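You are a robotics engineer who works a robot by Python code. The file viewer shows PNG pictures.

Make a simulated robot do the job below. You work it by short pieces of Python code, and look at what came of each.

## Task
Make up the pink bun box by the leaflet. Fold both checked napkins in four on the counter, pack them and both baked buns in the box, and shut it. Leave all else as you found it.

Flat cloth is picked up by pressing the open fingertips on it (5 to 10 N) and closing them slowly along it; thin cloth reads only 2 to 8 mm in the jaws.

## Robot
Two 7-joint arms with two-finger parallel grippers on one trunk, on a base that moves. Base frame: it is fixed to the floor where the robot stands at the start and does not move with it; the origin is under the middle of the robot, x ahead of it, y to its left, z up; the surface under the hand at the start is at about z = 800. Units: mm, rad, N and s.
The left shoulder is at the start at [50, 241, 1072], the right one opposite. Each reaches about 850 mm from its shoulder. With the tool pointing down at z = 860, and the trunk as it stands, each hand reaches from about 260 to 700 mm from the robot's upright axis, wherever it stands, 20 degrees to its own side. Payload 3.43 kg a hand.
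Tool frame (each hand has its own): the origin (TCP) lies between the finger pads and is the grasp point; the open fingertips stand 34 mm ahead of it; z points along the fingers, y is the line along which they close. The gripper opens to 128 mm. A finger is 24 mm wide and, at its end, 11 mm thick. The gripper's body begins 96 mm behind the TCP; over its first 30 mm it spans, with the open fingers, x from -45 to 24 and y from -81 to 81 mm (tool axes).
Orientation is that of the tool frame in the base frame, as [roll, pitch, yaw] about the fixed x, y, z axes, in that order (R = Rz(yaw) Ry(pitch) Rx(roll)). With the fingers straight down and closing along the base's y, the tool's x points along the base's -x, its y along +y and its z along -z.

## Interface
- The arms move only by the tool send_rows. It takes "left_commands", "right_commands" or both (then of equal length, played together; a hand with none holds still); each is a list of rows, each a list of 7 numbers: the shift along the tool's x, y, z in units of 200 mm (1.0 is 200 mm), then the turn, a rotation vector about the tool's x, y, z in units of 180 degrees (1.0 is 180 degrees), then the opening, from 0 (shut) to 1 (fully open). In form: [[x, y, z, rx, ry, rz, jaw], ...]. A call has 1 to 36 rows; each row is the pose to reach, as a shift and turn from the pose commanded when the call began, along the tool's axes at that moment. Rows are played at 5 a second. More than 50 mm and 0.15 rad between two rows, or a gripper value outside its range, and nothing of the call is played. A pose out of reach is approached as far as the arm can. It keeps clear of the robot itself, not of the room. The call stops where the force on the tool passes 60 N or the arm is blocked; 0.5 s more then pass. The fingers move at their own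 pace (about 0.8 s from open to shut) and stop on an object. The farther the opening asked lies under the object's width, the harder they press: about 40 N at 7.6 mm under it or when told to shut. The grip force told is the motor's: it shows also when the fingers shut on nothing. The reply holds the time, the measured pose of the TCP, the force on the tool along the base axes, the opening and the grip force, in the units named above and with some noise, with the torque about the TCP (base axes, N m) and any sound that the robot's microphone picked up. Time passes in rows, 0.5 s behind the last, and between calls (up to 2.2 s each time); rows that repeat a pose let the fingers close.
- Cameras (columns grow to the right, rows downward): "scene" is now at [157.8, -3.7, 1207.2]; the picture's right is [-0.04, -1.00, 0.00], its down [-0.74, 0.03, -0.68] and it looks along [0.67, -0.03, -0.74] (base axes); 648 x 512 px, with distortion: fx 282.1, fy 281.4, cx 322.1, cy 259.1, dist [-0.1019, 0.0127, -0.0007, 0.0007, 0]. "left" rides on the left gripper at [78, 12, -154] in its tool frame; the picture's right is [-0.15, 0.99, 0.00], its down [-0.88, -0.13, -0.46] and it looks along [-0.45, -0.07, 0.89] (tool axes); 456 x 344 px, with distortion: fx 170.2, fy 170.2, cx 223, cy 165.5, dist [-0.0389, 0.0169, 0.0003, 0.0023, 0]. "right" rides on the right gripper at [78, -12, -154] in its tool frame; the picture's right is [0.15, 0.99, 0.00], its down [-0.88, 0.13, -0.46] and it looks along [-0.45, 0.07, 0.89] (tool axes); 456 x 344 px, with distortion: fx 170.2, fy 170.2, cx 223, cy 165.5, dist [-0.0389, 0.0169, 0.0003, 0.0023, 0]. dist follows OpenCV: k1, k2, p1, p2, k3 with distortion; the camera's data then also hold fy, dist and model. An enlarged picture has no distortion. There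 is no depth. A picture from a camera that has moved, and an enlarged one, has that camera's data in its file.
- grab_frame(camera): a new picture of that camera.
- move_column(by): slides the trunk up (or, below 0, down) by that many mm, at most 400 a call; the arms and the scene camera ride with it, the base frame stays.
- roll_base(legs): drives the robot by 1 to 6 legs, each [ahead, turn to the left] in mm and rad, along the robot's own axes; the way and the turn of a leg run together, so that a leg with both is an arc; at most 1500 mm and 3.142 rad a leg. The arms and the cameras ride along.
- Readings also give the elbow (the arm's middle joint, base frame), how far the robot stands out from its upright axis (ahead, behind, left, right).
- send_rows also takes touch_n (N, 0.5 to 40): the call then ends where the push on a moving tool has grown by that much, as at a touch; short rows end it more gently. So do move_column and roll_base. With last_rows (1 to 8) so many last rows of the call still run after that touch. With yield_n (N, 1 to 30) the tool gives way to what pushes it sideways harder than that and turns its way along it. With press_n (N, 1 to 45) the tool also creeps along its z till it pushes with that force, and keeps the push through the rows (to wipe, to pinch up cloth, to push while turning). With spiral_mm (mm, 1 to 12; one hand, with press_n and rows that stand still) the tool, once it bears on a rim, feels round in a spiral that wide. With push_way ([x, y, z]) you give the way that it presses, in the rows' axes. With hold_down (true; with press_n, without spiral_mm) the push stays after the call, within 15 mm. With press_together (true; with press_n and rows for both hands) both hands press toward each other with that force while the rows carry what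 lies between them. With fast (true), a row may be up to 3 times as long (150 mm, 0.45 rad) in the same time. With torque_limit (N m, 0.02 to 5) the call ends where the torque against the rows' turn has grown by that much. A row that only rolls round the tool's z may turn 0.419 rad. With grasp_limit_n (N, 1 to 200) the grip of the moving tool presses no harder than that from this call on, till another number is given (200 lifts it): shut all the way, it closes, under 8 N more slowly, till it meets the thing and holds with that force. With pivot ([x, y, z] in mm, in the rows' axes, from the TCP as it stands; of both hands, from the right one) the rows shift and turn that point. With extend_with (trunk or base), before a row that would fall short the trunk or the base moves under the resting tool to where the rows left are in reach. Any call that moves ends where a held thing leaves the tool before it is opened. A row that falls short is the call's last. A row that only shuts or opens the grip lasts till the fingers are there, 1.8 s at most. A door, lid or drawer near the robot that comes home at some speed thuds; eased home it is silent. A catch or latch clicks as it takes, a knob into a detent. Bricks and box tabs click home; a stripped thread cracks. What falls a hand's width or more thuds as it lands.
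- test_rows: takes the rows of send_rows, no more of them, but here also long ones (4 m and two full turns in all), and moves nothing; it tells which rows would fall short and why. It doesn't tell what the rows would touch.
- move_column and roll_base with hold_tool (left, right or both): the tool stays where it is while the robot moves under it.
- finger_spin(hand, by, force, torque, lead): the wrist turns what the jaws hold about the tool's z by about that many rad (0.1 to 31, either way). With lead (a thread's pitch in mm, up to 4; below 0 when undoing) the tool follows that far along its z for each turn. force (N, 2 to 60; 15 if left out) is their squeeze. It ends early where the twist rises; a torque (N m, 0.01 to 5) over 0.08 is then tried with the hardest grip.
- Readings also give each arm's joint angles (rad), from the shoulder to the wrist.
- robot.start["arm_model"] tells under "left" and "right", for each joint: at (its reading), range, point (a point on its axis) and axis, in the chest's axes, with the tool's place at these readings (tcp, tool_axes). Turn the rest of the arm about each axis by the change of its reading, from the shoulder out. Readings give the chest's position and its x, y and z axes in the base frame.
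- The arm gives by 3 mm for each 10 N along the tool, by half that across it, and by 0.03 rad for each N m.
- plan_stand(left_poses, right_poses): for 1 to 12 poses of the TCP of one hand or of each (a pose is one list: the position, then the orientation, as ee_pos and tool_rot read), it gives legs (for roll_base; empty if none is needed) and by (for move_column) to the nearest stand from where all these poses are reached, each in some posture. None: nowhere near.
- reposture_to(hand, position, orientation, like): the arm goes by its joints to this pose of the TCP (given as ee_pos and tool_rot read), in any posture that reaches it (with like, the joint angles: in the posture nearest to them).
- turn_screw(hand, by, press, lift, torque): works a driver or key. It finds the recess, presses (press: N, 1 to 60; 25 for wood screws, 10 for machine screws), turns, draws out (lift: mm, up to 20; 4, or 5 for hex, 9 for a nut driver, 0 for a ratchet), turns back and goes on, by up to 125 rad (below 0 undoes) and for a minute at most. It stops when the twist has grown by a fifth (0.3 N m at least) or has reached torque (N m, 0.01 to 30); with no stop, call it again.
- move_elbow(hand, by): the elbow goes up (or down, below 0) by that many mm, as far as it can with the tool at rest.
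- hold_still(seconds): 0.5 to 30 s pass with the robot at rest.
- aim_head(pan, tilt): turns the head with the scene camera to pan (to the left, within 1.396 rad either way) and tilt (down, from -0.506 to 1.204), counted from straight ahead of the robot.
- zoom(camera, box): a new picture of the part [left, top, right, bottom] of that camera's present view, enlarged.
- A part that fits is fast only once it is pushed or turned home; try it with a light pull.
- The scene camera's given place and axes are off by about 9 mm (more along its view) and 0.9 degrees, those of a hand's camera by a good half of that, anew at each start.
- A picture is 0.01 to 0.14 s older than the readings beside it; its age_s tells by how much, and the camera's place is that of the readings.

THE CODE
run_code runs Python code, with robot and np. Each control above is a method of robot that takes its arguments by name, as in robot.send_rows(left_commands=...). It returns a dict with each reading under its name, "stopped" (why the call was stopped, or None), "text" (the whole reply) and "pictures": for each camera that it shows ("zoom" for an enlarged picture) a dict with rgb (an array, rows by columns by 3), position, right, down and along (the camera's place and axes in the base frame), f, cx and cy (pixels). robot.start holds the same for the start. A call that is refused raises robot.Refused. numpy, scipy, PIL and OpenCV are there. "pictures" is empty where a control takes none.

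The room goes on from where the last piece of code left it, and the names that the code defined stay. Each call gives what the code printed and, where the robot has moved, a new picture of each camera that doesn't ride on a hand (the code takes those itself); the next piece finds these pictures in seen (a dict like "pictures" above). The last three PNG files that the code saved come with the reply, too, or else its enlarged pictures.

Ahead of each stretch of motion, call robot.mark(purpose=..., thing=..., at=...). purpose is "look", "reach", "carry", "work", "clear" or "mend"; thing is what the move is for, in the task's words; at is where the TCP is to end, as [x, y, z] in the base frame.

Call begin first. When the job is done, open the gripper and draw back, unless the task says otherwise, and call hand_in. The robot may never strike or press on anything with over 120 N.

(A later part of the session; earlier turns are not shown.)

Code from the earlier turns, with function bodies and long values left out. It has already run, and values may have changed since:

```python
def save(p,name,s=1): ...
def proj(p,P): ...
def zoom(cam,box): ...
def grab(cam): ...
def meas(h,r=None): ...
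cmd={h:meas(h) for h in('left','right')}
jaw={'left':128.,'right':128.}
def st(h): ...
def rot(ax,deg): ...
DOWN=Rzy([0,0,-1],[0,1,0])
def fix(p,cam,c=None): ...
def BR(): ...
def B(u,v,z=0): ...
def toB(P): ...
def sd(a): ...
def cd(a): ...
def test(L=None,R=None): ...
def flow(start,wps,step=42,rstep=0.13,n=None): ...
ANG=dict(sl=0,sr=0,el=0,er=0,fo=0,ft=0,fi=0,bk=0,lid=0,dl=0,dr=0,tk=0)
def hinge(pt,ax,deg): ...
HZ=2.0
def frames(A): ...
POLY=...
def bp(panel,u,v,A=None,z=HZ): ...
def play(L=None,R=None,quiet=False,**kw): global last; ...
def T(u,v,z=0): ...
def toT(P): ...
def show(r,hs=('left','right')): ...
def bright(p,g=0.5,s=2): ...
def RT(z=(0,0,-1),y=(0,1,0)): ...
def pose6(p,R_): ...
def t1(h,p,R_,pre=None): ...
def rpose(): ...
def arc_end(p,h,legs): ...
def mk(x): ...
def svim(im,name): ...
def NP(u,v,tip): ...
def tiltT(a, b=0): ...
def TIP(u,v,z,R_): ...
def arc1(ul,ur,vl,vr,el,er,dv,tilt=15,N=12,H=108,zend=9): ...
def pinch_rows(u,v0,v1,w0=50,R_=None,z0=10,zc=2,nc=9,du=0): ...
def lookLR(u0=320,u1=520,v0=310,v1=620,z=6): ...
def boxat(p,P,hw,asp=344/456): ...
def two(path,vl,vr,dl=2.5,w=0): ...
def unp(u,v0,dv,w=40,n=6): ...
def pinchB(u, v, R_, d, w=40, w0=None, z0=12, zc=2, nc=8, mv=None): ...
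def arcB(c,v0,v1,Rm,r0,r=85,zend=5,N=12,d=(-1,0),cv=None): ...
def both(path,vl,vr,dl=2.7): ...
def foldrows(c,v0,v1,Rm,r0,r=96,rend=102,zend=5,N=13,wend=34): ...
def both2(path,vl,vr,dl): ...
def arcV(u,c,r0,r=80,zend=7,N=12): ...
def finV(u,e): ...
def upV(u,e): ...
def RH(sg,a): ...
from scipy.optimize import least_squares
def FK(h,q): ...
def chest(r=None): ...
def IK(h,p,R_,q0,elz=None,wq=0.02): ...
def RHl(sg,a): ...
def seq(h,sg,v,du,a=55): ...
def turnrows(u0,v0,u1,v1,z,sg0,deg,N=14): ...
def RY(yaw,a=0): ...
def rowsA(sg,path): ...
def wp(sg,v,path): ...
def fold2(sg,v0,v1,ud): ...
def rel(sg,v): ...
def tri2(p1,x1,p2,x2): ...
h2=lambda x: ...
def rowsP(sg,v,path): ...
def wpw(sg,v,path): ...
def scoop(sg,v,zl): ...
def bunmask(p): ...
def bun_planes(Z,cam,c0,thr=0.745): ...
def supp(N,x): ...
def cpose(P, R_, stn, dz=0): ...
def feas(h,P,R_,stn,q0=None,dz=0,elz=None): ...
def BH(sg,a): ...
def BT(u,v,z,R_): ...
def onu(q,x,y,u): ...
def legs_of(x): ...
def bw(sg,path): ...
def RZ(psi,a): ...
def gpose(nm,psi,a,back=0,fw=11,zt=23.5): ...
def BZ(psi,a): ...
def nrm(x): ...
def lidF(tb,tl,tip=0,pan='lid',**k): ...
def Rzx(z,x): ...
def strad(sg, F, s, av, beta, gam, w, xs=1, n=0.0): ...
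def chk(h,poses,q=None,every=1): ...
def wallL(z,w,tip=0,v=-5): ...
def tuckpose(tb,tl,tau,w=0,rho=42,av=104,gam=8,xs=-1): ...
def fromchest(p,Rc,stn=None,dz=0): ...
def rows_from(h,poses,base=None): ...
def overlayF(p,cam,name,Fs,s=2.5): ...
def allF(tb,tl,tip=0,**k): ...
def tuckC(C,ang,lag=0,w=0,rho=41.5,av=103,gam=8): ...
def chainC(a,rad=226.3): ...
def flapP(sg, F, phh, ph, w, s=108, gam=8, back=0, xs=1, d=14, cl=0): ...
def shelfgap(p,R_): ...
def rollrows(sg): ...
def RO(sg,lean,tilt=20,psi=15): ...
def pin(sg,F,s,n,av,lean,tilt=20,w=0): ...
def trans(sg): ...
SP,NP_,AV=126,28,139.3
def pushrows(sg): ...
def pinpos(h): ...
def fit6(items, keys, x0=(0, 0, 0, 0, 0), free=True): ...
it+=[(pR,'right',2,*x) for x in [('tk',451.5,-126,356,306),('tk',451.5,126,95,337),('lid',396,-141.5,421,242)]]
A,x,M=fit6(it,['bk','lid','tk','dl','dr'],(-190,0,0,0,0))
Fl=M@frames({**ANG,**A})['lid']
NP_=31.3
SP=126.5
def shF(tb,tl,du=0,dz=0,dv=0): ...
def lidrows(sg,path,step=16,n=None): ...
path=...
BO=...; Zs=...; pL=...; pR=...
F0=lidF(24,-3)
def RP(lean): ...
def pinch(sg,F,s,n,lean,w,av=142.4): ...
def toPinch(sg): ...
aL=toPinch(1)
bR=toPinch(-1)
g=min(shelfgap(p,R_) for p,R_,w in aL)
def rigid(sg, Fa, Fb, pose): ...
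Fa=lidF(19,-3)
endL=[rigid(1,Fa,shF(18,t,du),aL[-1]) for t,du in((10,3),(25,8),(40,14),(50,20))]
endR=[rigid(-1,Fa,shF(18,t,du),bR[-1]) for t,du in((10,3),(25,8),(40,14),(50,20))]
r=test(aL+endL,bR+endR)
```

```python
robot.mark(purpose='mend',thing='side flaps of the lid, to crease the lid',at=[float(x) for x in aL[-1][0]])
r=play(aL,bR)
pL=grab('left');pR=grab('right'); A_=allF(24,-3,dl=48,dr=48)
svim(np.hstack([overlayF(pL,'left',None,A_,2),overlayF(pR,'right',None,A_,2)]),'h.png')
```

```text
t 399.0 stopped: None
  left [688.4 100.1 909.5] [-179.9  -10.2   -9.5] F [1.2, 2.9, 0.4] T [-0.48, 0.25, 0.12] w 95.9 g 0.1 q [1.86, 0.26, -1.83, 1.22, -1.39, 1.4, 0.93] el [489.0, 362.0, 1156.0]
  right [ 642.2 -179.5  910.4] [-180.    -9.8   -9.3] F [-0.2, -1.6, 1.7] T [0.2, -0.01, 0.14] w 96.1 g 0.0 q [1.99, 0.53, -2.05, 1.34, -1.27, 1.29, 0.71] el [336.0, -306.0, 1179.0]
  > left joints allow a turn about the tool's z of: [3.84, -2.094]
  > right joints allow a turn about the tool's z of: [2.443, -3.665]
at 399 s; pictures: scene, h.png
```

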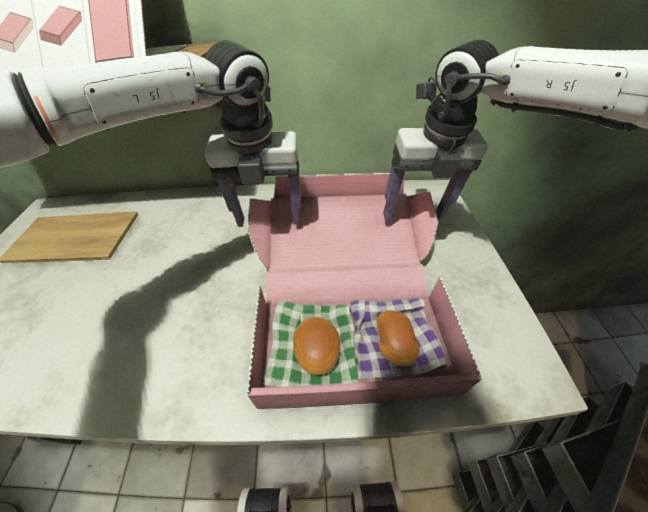

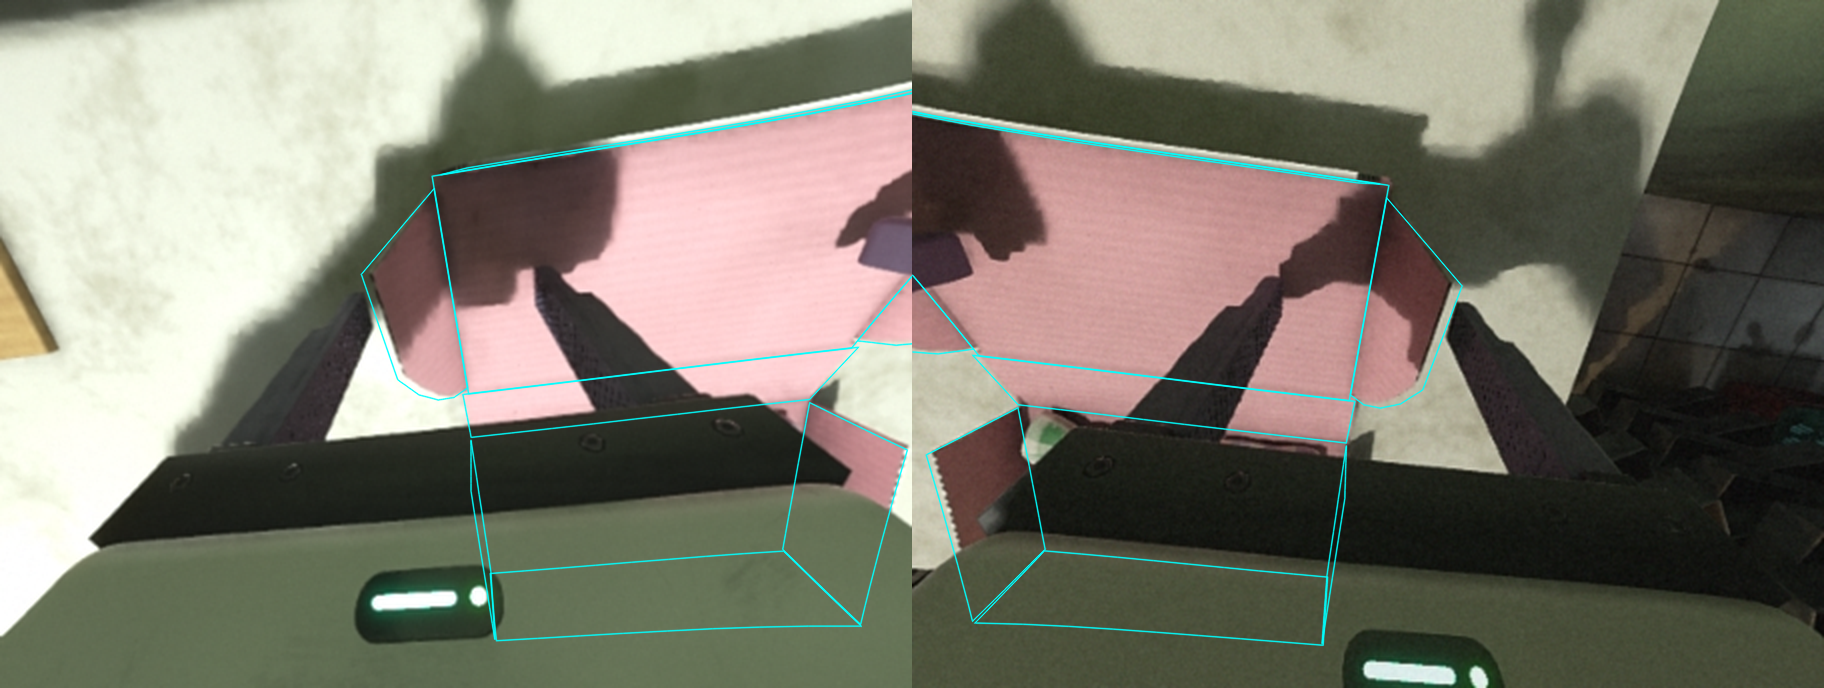

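```python
r=play([(aL[-1][0],aL[-1][1],0)],[(bR[-1][0],bR[-1][1],0)],grasp_limit_n=200)
pL=grab('left');pR=grab('right'); A_=allF(21,-3,dl=90,dr=90); Zs=zoom('scene',[190,140,540,440])
svim(np.hstack([overlayF(pL,'left',None,A_,2),overlayF(pR,'right',None,A_,2)]),'h.png'); overlayF(Zs,'scene','z.png',A_,2)
```

```text
t 400.2 stopped: None
  left [689.1 100.4 909.7] [180.  -10.1  -9.2] F [0.4, 2.1, -0.8] T [-0.24, -0.01, 0.2] w 1.8 g 39.3 q [1.86, 0.26, -1.83, 1.21, -1.39, 1.4, 0.93] el [489.0, 362.0, 1156.0]
  right [ 642.  -180.   910.5] [180.   -9.8  -9.2] F [-1.0, -1.7, 1.8] T [0.17, -0.09, -0.05] w 1.8 g 39.9 q [1.99, 0.53, -2.05, 1.35, -1.27, 1.29, 0.71] el [335.0, -307.0, 1179.0]
  > left joints allow a turn about the tool's z of: [3.84, -2.094]
  > right joints allow a turn about the tool's z of: [2.443, -3.665]
  >> left_mean force: [1.54, 2.68, -0.7]
  >> right_mean force: [-0.21, -2.19, 2.25]
at 400 s; pictures: scene, h.png, z.png
```

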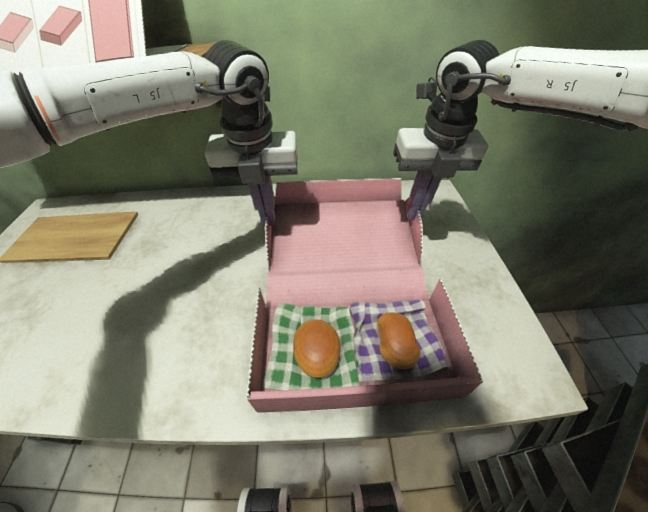

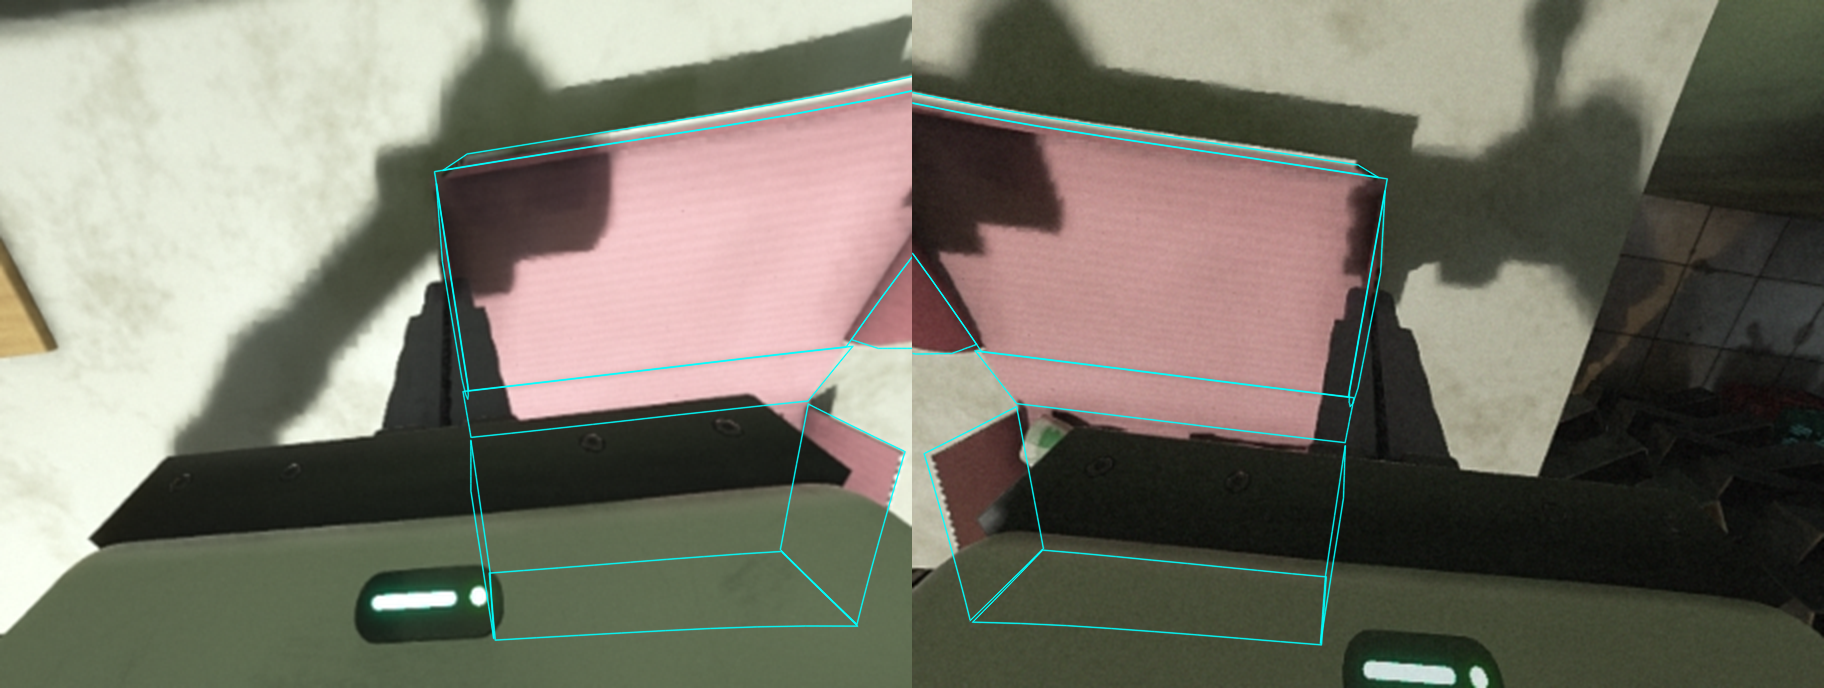

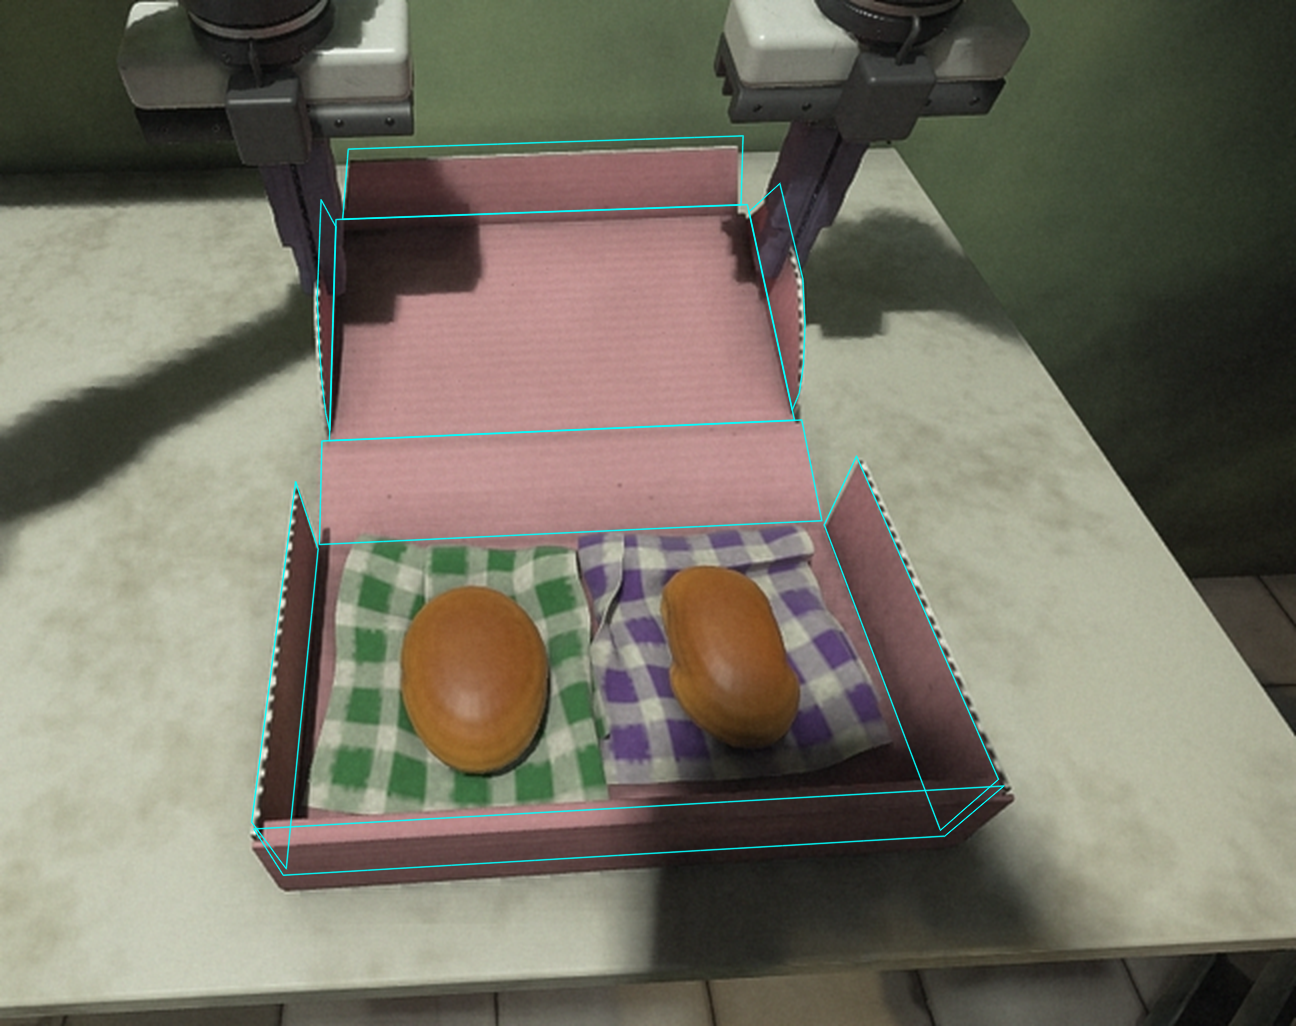

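```python
ANG.update(bk=20,lid=-3,dl=90,dr=90,tk=77)
it=[(Zs,'scene',2,*x) for x in [('tk',451.5,126,350,160),('tk',451.5,-126,737,147),('sl',167,209.3,295,489),('sr',167,-209.3,862,463),('sl',0.5,209.3,254,836),('sr',0.5,-209.3,1007,791),('bk',233,-146,801,421),('lid',396,-141.5,746,213)]]
it+=[(pL,'left',2,'lid',396,141.5,436,172),(pR,'right',2,'tk',451.5,-126,443,161),(pR,'right',2,'lid',396,-141.5,475,178)]
A,x,M=fit6(it,['bk','lid','tk'],free=False)
BO=BO+BR()@np.array([x[0],0,0]); Fa=lidF(A['bk'],A['lid']); poseL=st('left'); poseR=st('right')
pth=[(19,8,0),(17,22,6),(15,36,18),(14,48,32),(14,56,42)]
aL=flow(poseL,[rigid(1,Fa,shF(*k),poseL) for k in pth],14,0.08); bR=flow(poseR,[rigid(-1,Fa,shF(*k),poseR) for k in pth],14,0.08,len(aL))
print(len(aL),len(bR)); q=chk('left',aL[-1:]); q=chk('right',bR[-1:])
r=test(list(aL),list(bR))
if 'every row is in reach' in r['text']:
    robot.mark(purpose='work',thing='crease the lid at its hinge',at=[float(x) for x in aL[-1][0]])
    r=play(aL,bR)
    pL=grab('left');pR=grab('right'); Zs=zoom('scene',[190,130,540,430])
    A_={k:np.r_[np.c_[np.eye(3),[42,0,0]],[[0,0,0,1]]]@F for k,F in allF(14,56).items()}
    svim(np.hstack([overlayF(pL,'left',None,A_,2),overlayF(pR,'right',None,A_,2)]),'h.png'); overlayF(Zs,'scene','z.png',A_,2)
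```

```text
{'bk': 18.5, 'lid': -2.9, 'tk': 75.6} du,dv,yaw,pitch,dz [-4.  -1.8  0.3  0.   0. ] rms 1.30
13 13
0 tips [281. 142. 122.] wristT [386. 214. 239.] camB [145. 142. 274.] low 111 err 0.0 0.000 [ 1.8  0.5 -1.9  2.2 -2.7  1.6  1.9]
0 tips [ 281. -142.  122.] wristT [388. -70. 239.] camB [ 145. -142.  274.] low 111 err 0.0 0.000 [ 1.8  1.  -1.9  2.4 -2.8  1.3  1.7]
every row is in reach
t 403.1 stopped: None
  left [624.9 111.2 938.5] [179.5 -64.3  -9. ] F [3.7, 5.5, 2.6] T [0.04, 0.07, -0.15] w 1.8 g 39.1 q [2.01, 0.37, -2.12, 2.22, -2.56, 1.45, 2.11] el [474.0, 401.0, 1191.0]
  right [ 579.1 -169.7  937. ] [179.7 -64.1  -9. ] F [1.4, -4.0, -0.9] T [0.09, 0.4, 0.12] w 1.8 g 40.0 q [2.0, 0.92, -2.19, 2.38, -2.78, 1.24, 1.82] el [250.0, -389.0, 1148.0]
  > left joints allow a turn about the tool's z of: [5.585, -1.396]
  > right joints allow a turn about the tool's z of: [1.745, -5.061]
at 403 s; pictures: scene, h.png, z.png
```

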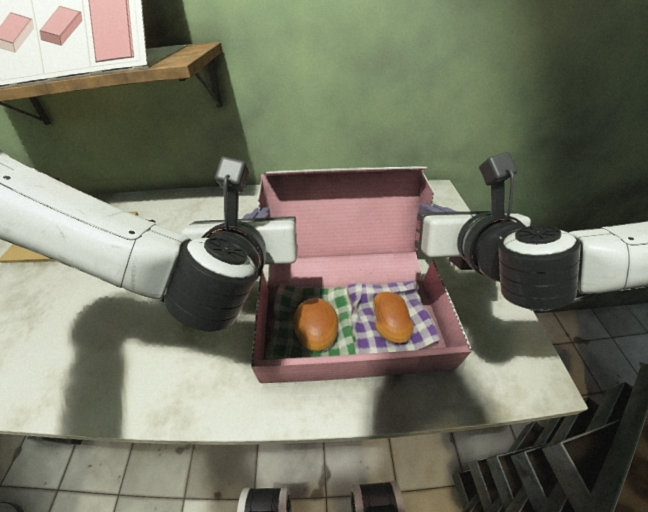

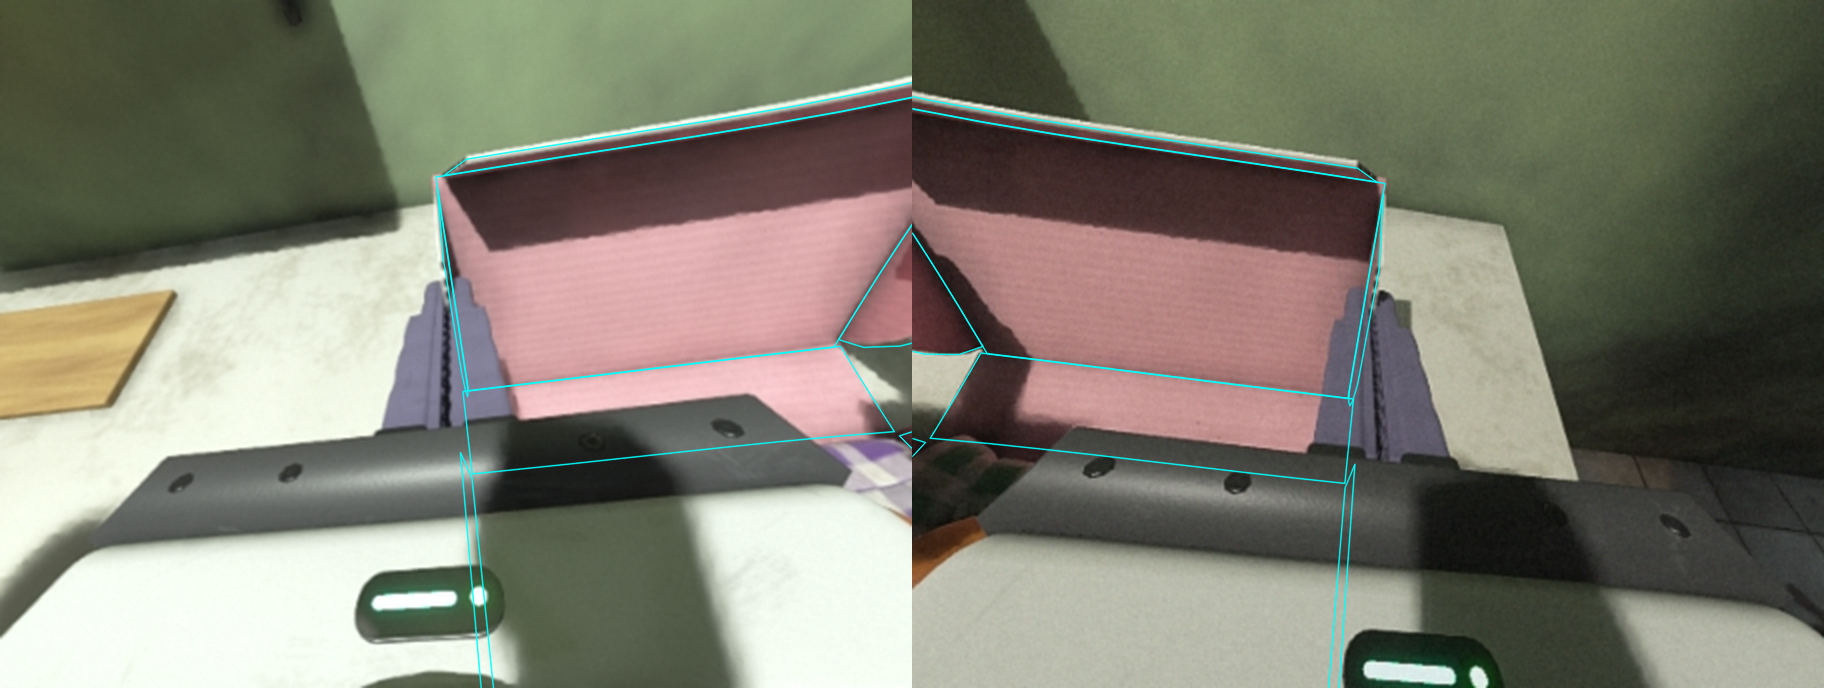

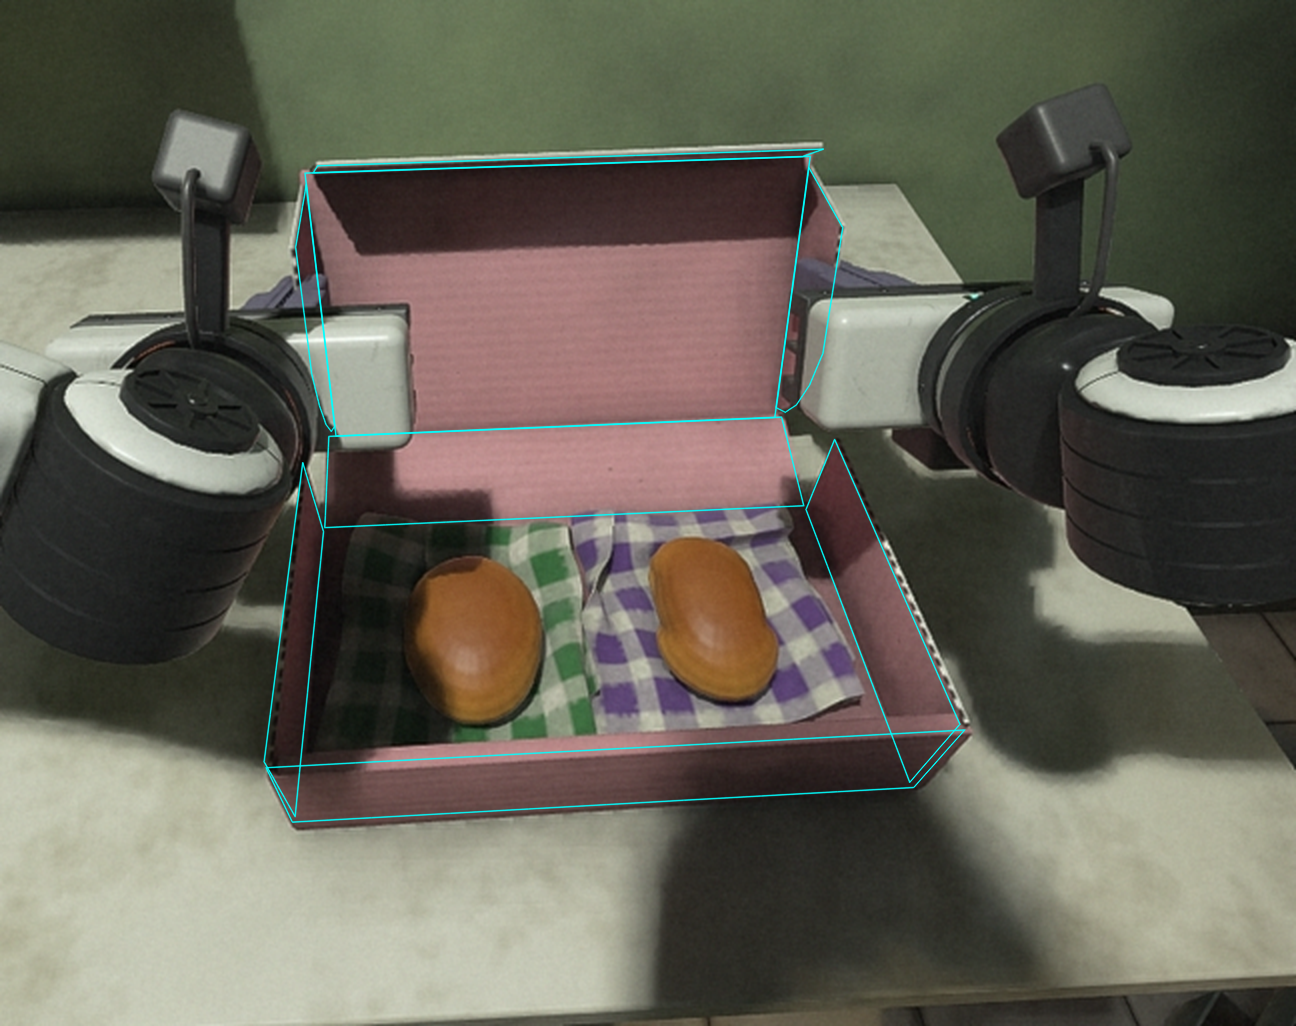

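```python
pth=[(20,48,56),(28,36,68),(35,26,76)]
aL=flow(st('left'),[rigid(1,Fa,shF(*k),poseL) for k in pth],14,0.08); bR=flow(st('right'),[rigid(-1,Fa,shF(*k),poseR) for k in pth],14,0.08,len(aL))
F1=shF(33,25,76)
def trans2(sg,pose):
    p,R_,_=pose; o=(p,R_,86)
    k1=(p-26*R_[:,2]+BR()@np.array([0,sg*6,0]),R_,78)
    return [o]+flow(o,[k1,pin(sg,F1,106,60,166,50,12,30),pin(sg,F1,116,50,194,48,20,0)],20,0.08,9)
aL2=trans2(1,aL[-1]); bR2=trans2(-1,bR[-1]); g=min(shelfgap(p,R_) for p,R_,w in aL+aL2); print(len(aL),len(aL2),len(bR2),'gap',g)
r=test(aL+aL2,bR+bR2)
if g>20 and 'every row is in reach' in r['text']:
    robot.mark(purpose='work',thing='ease the lid back',at=[float(x) for x in aL[-1][0]])
    r=play(aL,bR,quiet=True)
    robot.mark(purpose='reach',thing='outer sides of the lid flaps',at=[float(x) for x in aL2[-1][0]])
    r=play(aL2,bR2)
    BO=BO+BR()@np.array([76,0,0])
    pL=grab('left');pR=grab('right'); Zs=zoom('scene',[200,110,520,380]); A_=allF(28,20,dl=55,dr=55)
    svim(np.hstack([overlayF(pL,'left',None,A_,2),overlayF(pR,'right',None,A_,2)]),'h.png'); overlayF(Zs,'scene','z.png',A_,2)
```

```text
5 10 10 gap 101.81676480965245
every row is in reach
t 408.1 stopped: None
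  left [686.1 176.5 983.8] [140.6 -35.8  27.8] F [1.7, 1.1, -4.6] T [-0.31, -0.45, -0.01] w 0.0 g 27.4 q [2.05, 0.86, -1.95, 2.05, -2.1, 0.91, 1.88] el [419.0, 539.0, 1168.0]
  right [ 615.  -251.5  984.4] [-140.9  -35.6  -46.4] F [0.4, -0.9, 0.0] T [-0.16, 0.1, 0.03] w 0.0 g 30.8 q [2.18, 1.2, -2.1, 1.99, -1.84, 0.75, 1.36] el [169.0, -420.0, 1140.0]
  > left joints allow a turn about the tool's z of: [5.236, -1.222]
  > right joints allow a turn about the tool's z of: [1.571, -4.363]
at 408 s; pictures: scene, h.png, z.png
```

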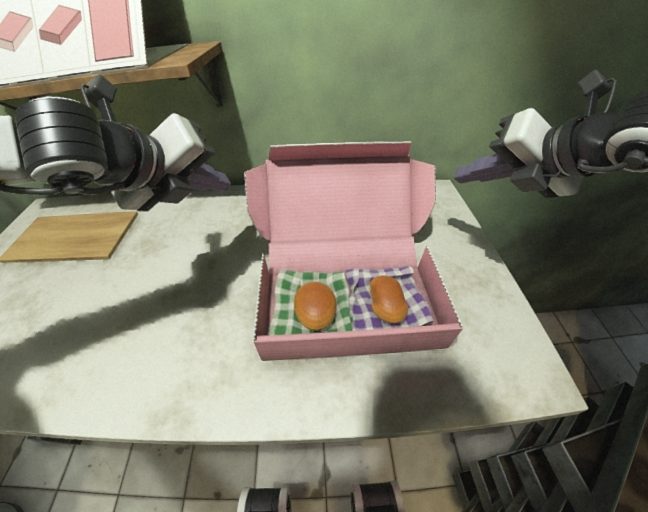

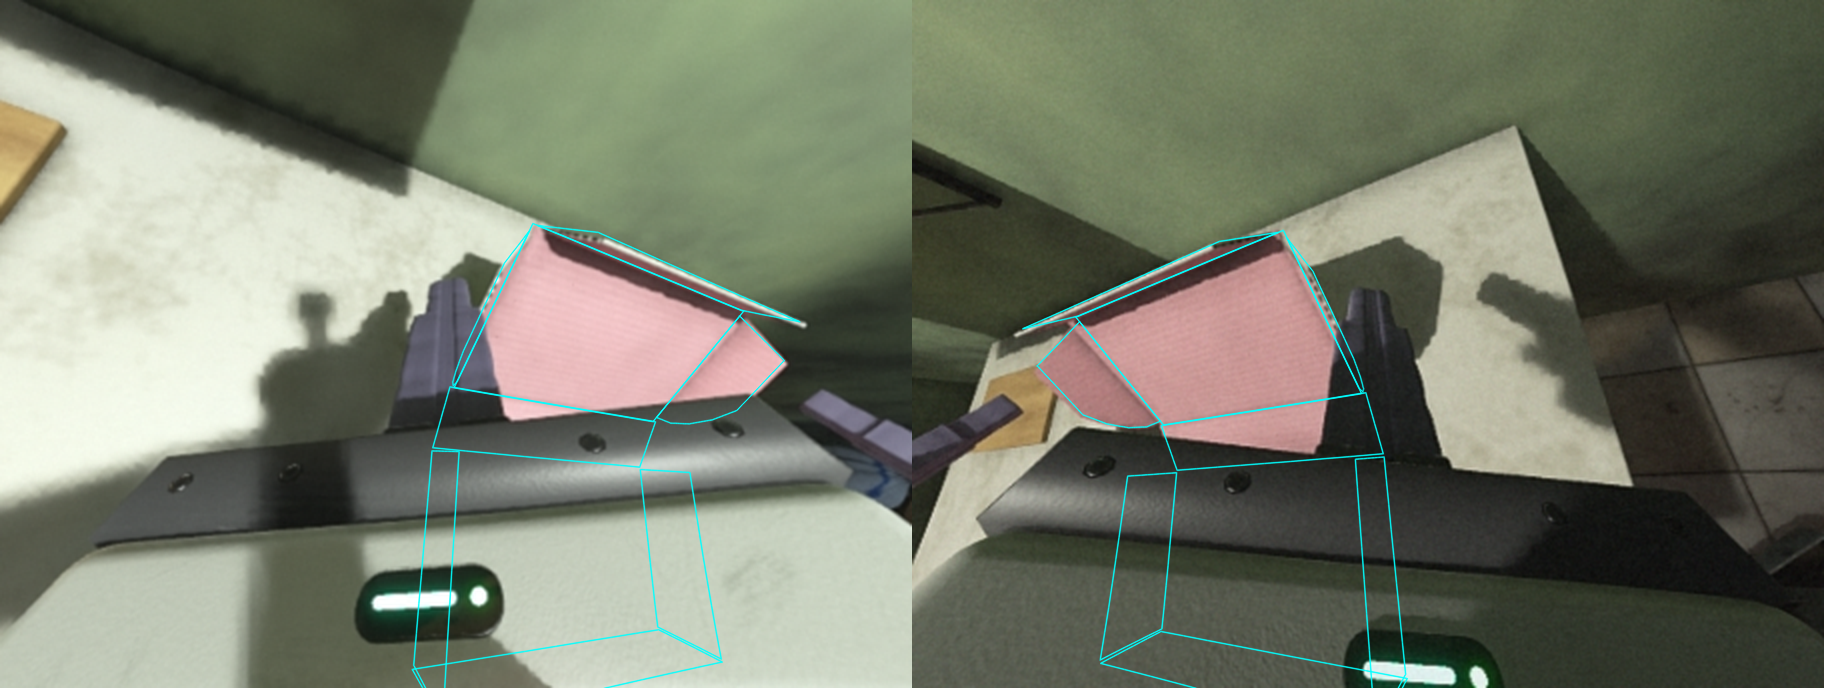

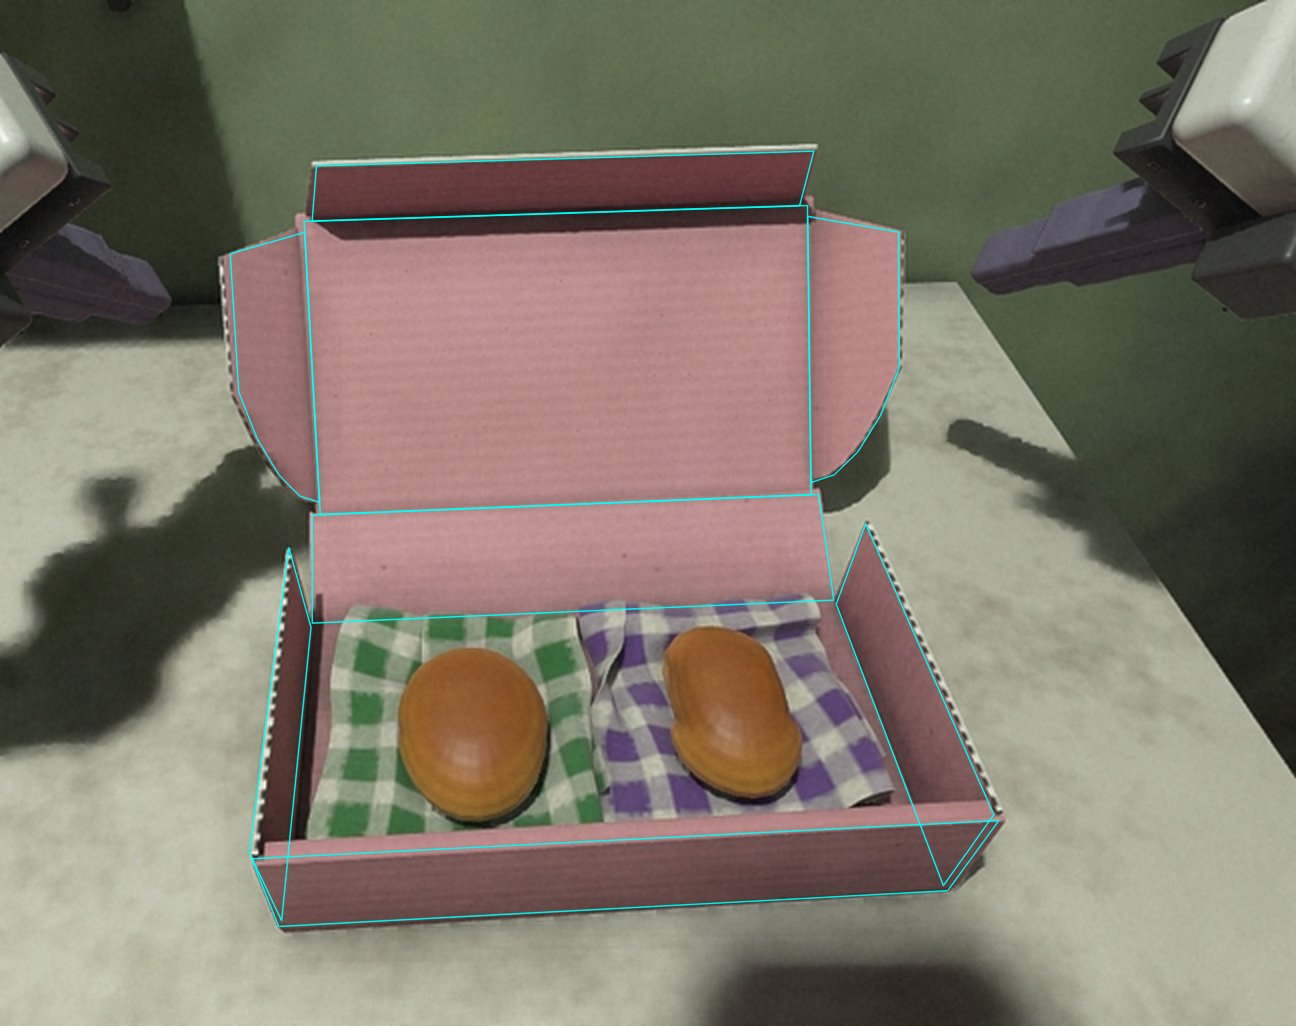

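```python
print(POLY,HZ,SP,NP_,AV)
for h in('left','right'):
    p,R_=meas(h); print(h,toB(p+34*R_[:,2]),BR().T@R_[:,2],jaw[h])
```

```text
{'base': [(-2, 146.5), (170, 146.5), (170, -146.5), (-2, -146.5)], 'sl': [(0.5, 146.5), (0.5, 209.3), (167, 209.3), (167, 146.5)], 'el': [(0.5, 150), (-58.3, 150), (-58.3, 197.7), (-38.5, 208), (0.5, 208)], 'fo': [(-2, 147.5), (-64.5, 147.5), (-64.5, -147.5), (-2, -147.5)], 'ft': [(-64.5, 144), (-72, 144), (-72, -144), (-64.5, -144)], 'fi': [(-72, 144), (-132.7, 141), (-132.7, 99), (-136, 97), (-136, 65), (-132.7, 63), (-132.7, -63), (-136, -65), (-136, -97), (-132.7, -99), (-132.7, -141), (-72, -144)], 'bk': [(170, 146), (233, 146), (233, -146), (170, -146)], 'lid': [(233, 141.5), (396, 141.5), (396, -141.5), (233, -141.5)], 'dl': [(240, 141.5), (244, 157), (256, 172), (275, 186), (299, 197), (369, 197), (390, 141.5)], 'tk': [(396, 137), (451.5, 126), (451.5, -126), (396, -137)], 'sr': [(0.5, -146.5), (0.5, -209.3), (167, -209.3), (167, -146.5)], 'er': [(0.5, -150), (-58.3, -150), (-58.3, -197.7), (-38.5, -208), (0.5, -208)], 'dr': [(240, -141.5), (244, -157), (256, -172), (275, -186), (299, -197), (369, -197), (390, -141.5)]} 2.0 126.5 31.3 139.3
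left [247.6 209.3 162.5] [ 0.7 -0.2 -0.6] 4.440892098500626e-15
right [ 247.2 -208.7  162.9] [ 0.7  0.2 -0.6] 8.881784197001252e-16
at 408 s; pictures: none, as the robot has not moved
```

```python
S0=grab('scene'); L0=grab('left'); R0=grab('right')
save(S0,'s.png',2); save(L0,'l.png',2); save(R0,'r.png',2)
```

```text
at 408 s; pictures: s.png, l.png, r.png
```

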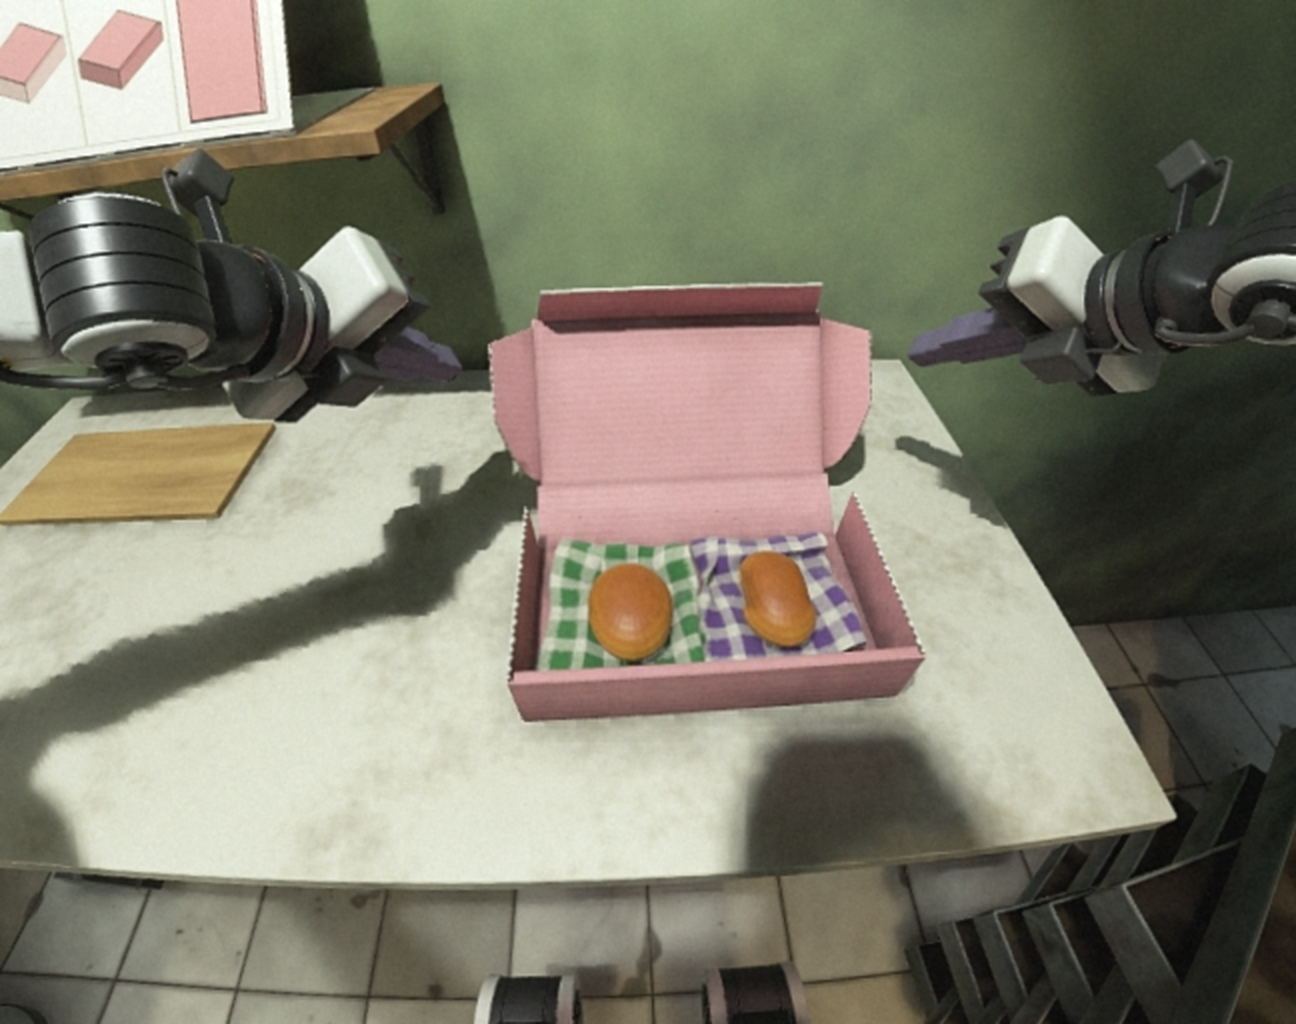

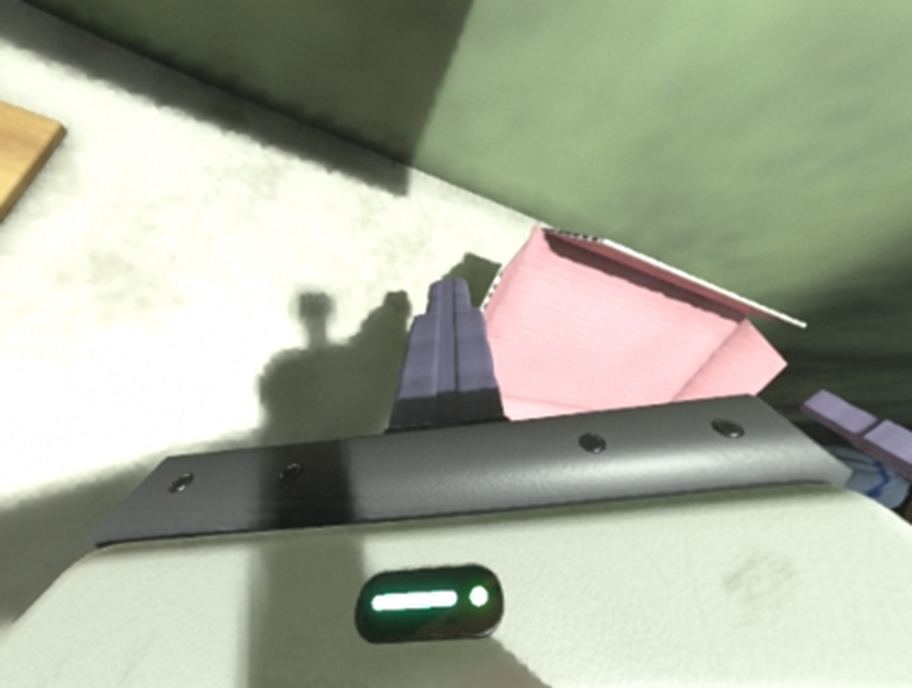

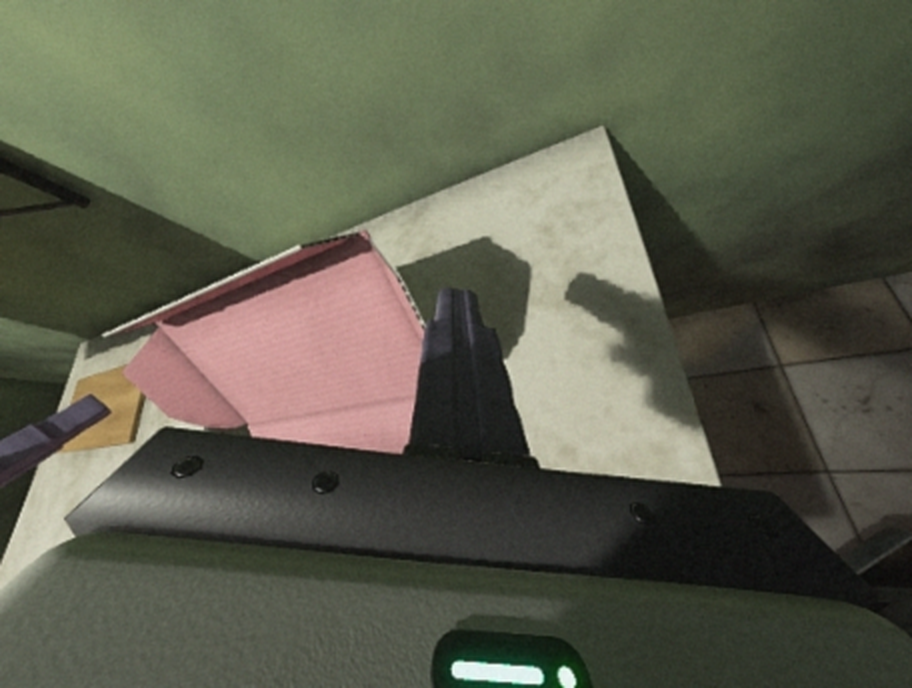

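```python
ANG.update(bk=28,lid=20,dl=53,dr=53,tk=76)
its=[(Zs,'scene',2,'tk',451.5,126,313,163),(Zs,'scene',2,'tk',451.5,-126,817,146),(Zs,'scene',2,'lid',396,141.5,297,215),(Zs,'scene',2,'lid',396,-141.5,812,198),(Zs,'scene',2,'dl',369,197,221,257),(Zs,'scene',2,'dr',369,-197,903,231),(Zs,'scene',2,'sl',167,209.3,288,548),(Zs,'scene',2,'sr',167,-209.3,868,521),(Zs,'scene',2,'sl',0.5,209.3,253,855),(Zs,'scene',2,'sr',0.5,-209.3,1000,811)]
fit6(its,['bk','lid','tk','dl','dr'],free=False)
fit6(its,['bk','lid','tk','dl','dr','sl','sr'],free=False)
overlayF(Zs,'scene','o.png',allF(28,20,dl=53,dr=53),2)
def RV(sg,lam,gam,dl):
    inw=np.array([0,-sg,0.]); e=np.array([cd(lam),0,sd(lam)]); t=np.array([sd(lam),0,-cd(lam)])
    y=sg*(cd(gam)*e+sd(gam)*inw); z=cd(dl)*(cd(gam)*inw-sd(gam)*e)+sd(dl)*t
    return BR()@np.c_[np.cross(y,z),y,z]
def cor(sg,k,w): return np.array([-12,sg*{'1b':-w/2-11,'1p':-w/2,'2p':w/2,'2b':w/2+11}[k],34.])
def vee(sg,F,k,s,n,av,lam,gam,dl,w=26):
    R_=RV(sg,lam,gam,dl); P=B(*(F@np.array([233+s,sg*av,HZ+n,1]))[:3]); return (P-R_@cor(sg,k,w),R_,w)
def inlid(sg,F,pose,k):
    q=np.linalg.inv(F)@np.r_[toB(pose[0]+pose[1]@cor(sg,k,pose[2])),1]; return np.array([q[0]-233,q[2]-HZ,sg*q[1]])
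from matplotlib.path import Path as MP
```

```text
{'bk': 29.0, 'lid': 22.5, 'tk': 75.6, 'dl': 52.1, 'dr': 56.0} du,dv,yaw,pitch,dz [ 0.  -2.2  0.5  0.   0. ] rms 0.65
{'bk': 28.8, 'lid': 22.8, 'tk': 75.5, 'dl': 52.7, 'dr': 55.6, 'sl': 88.0, 'sr': 88.5} du,dv,yaw,pitch,dz [ 0.3 -1.5  0.5  0.   0. ] rms 0.46
Traceback (most recent call last):
  File "code214", line 15, in <module>
    from matplotlib.path import Path as MP
ModuleNotFoundError: No module named 'matplotlib'
at 408 s; pictures: o.png
```

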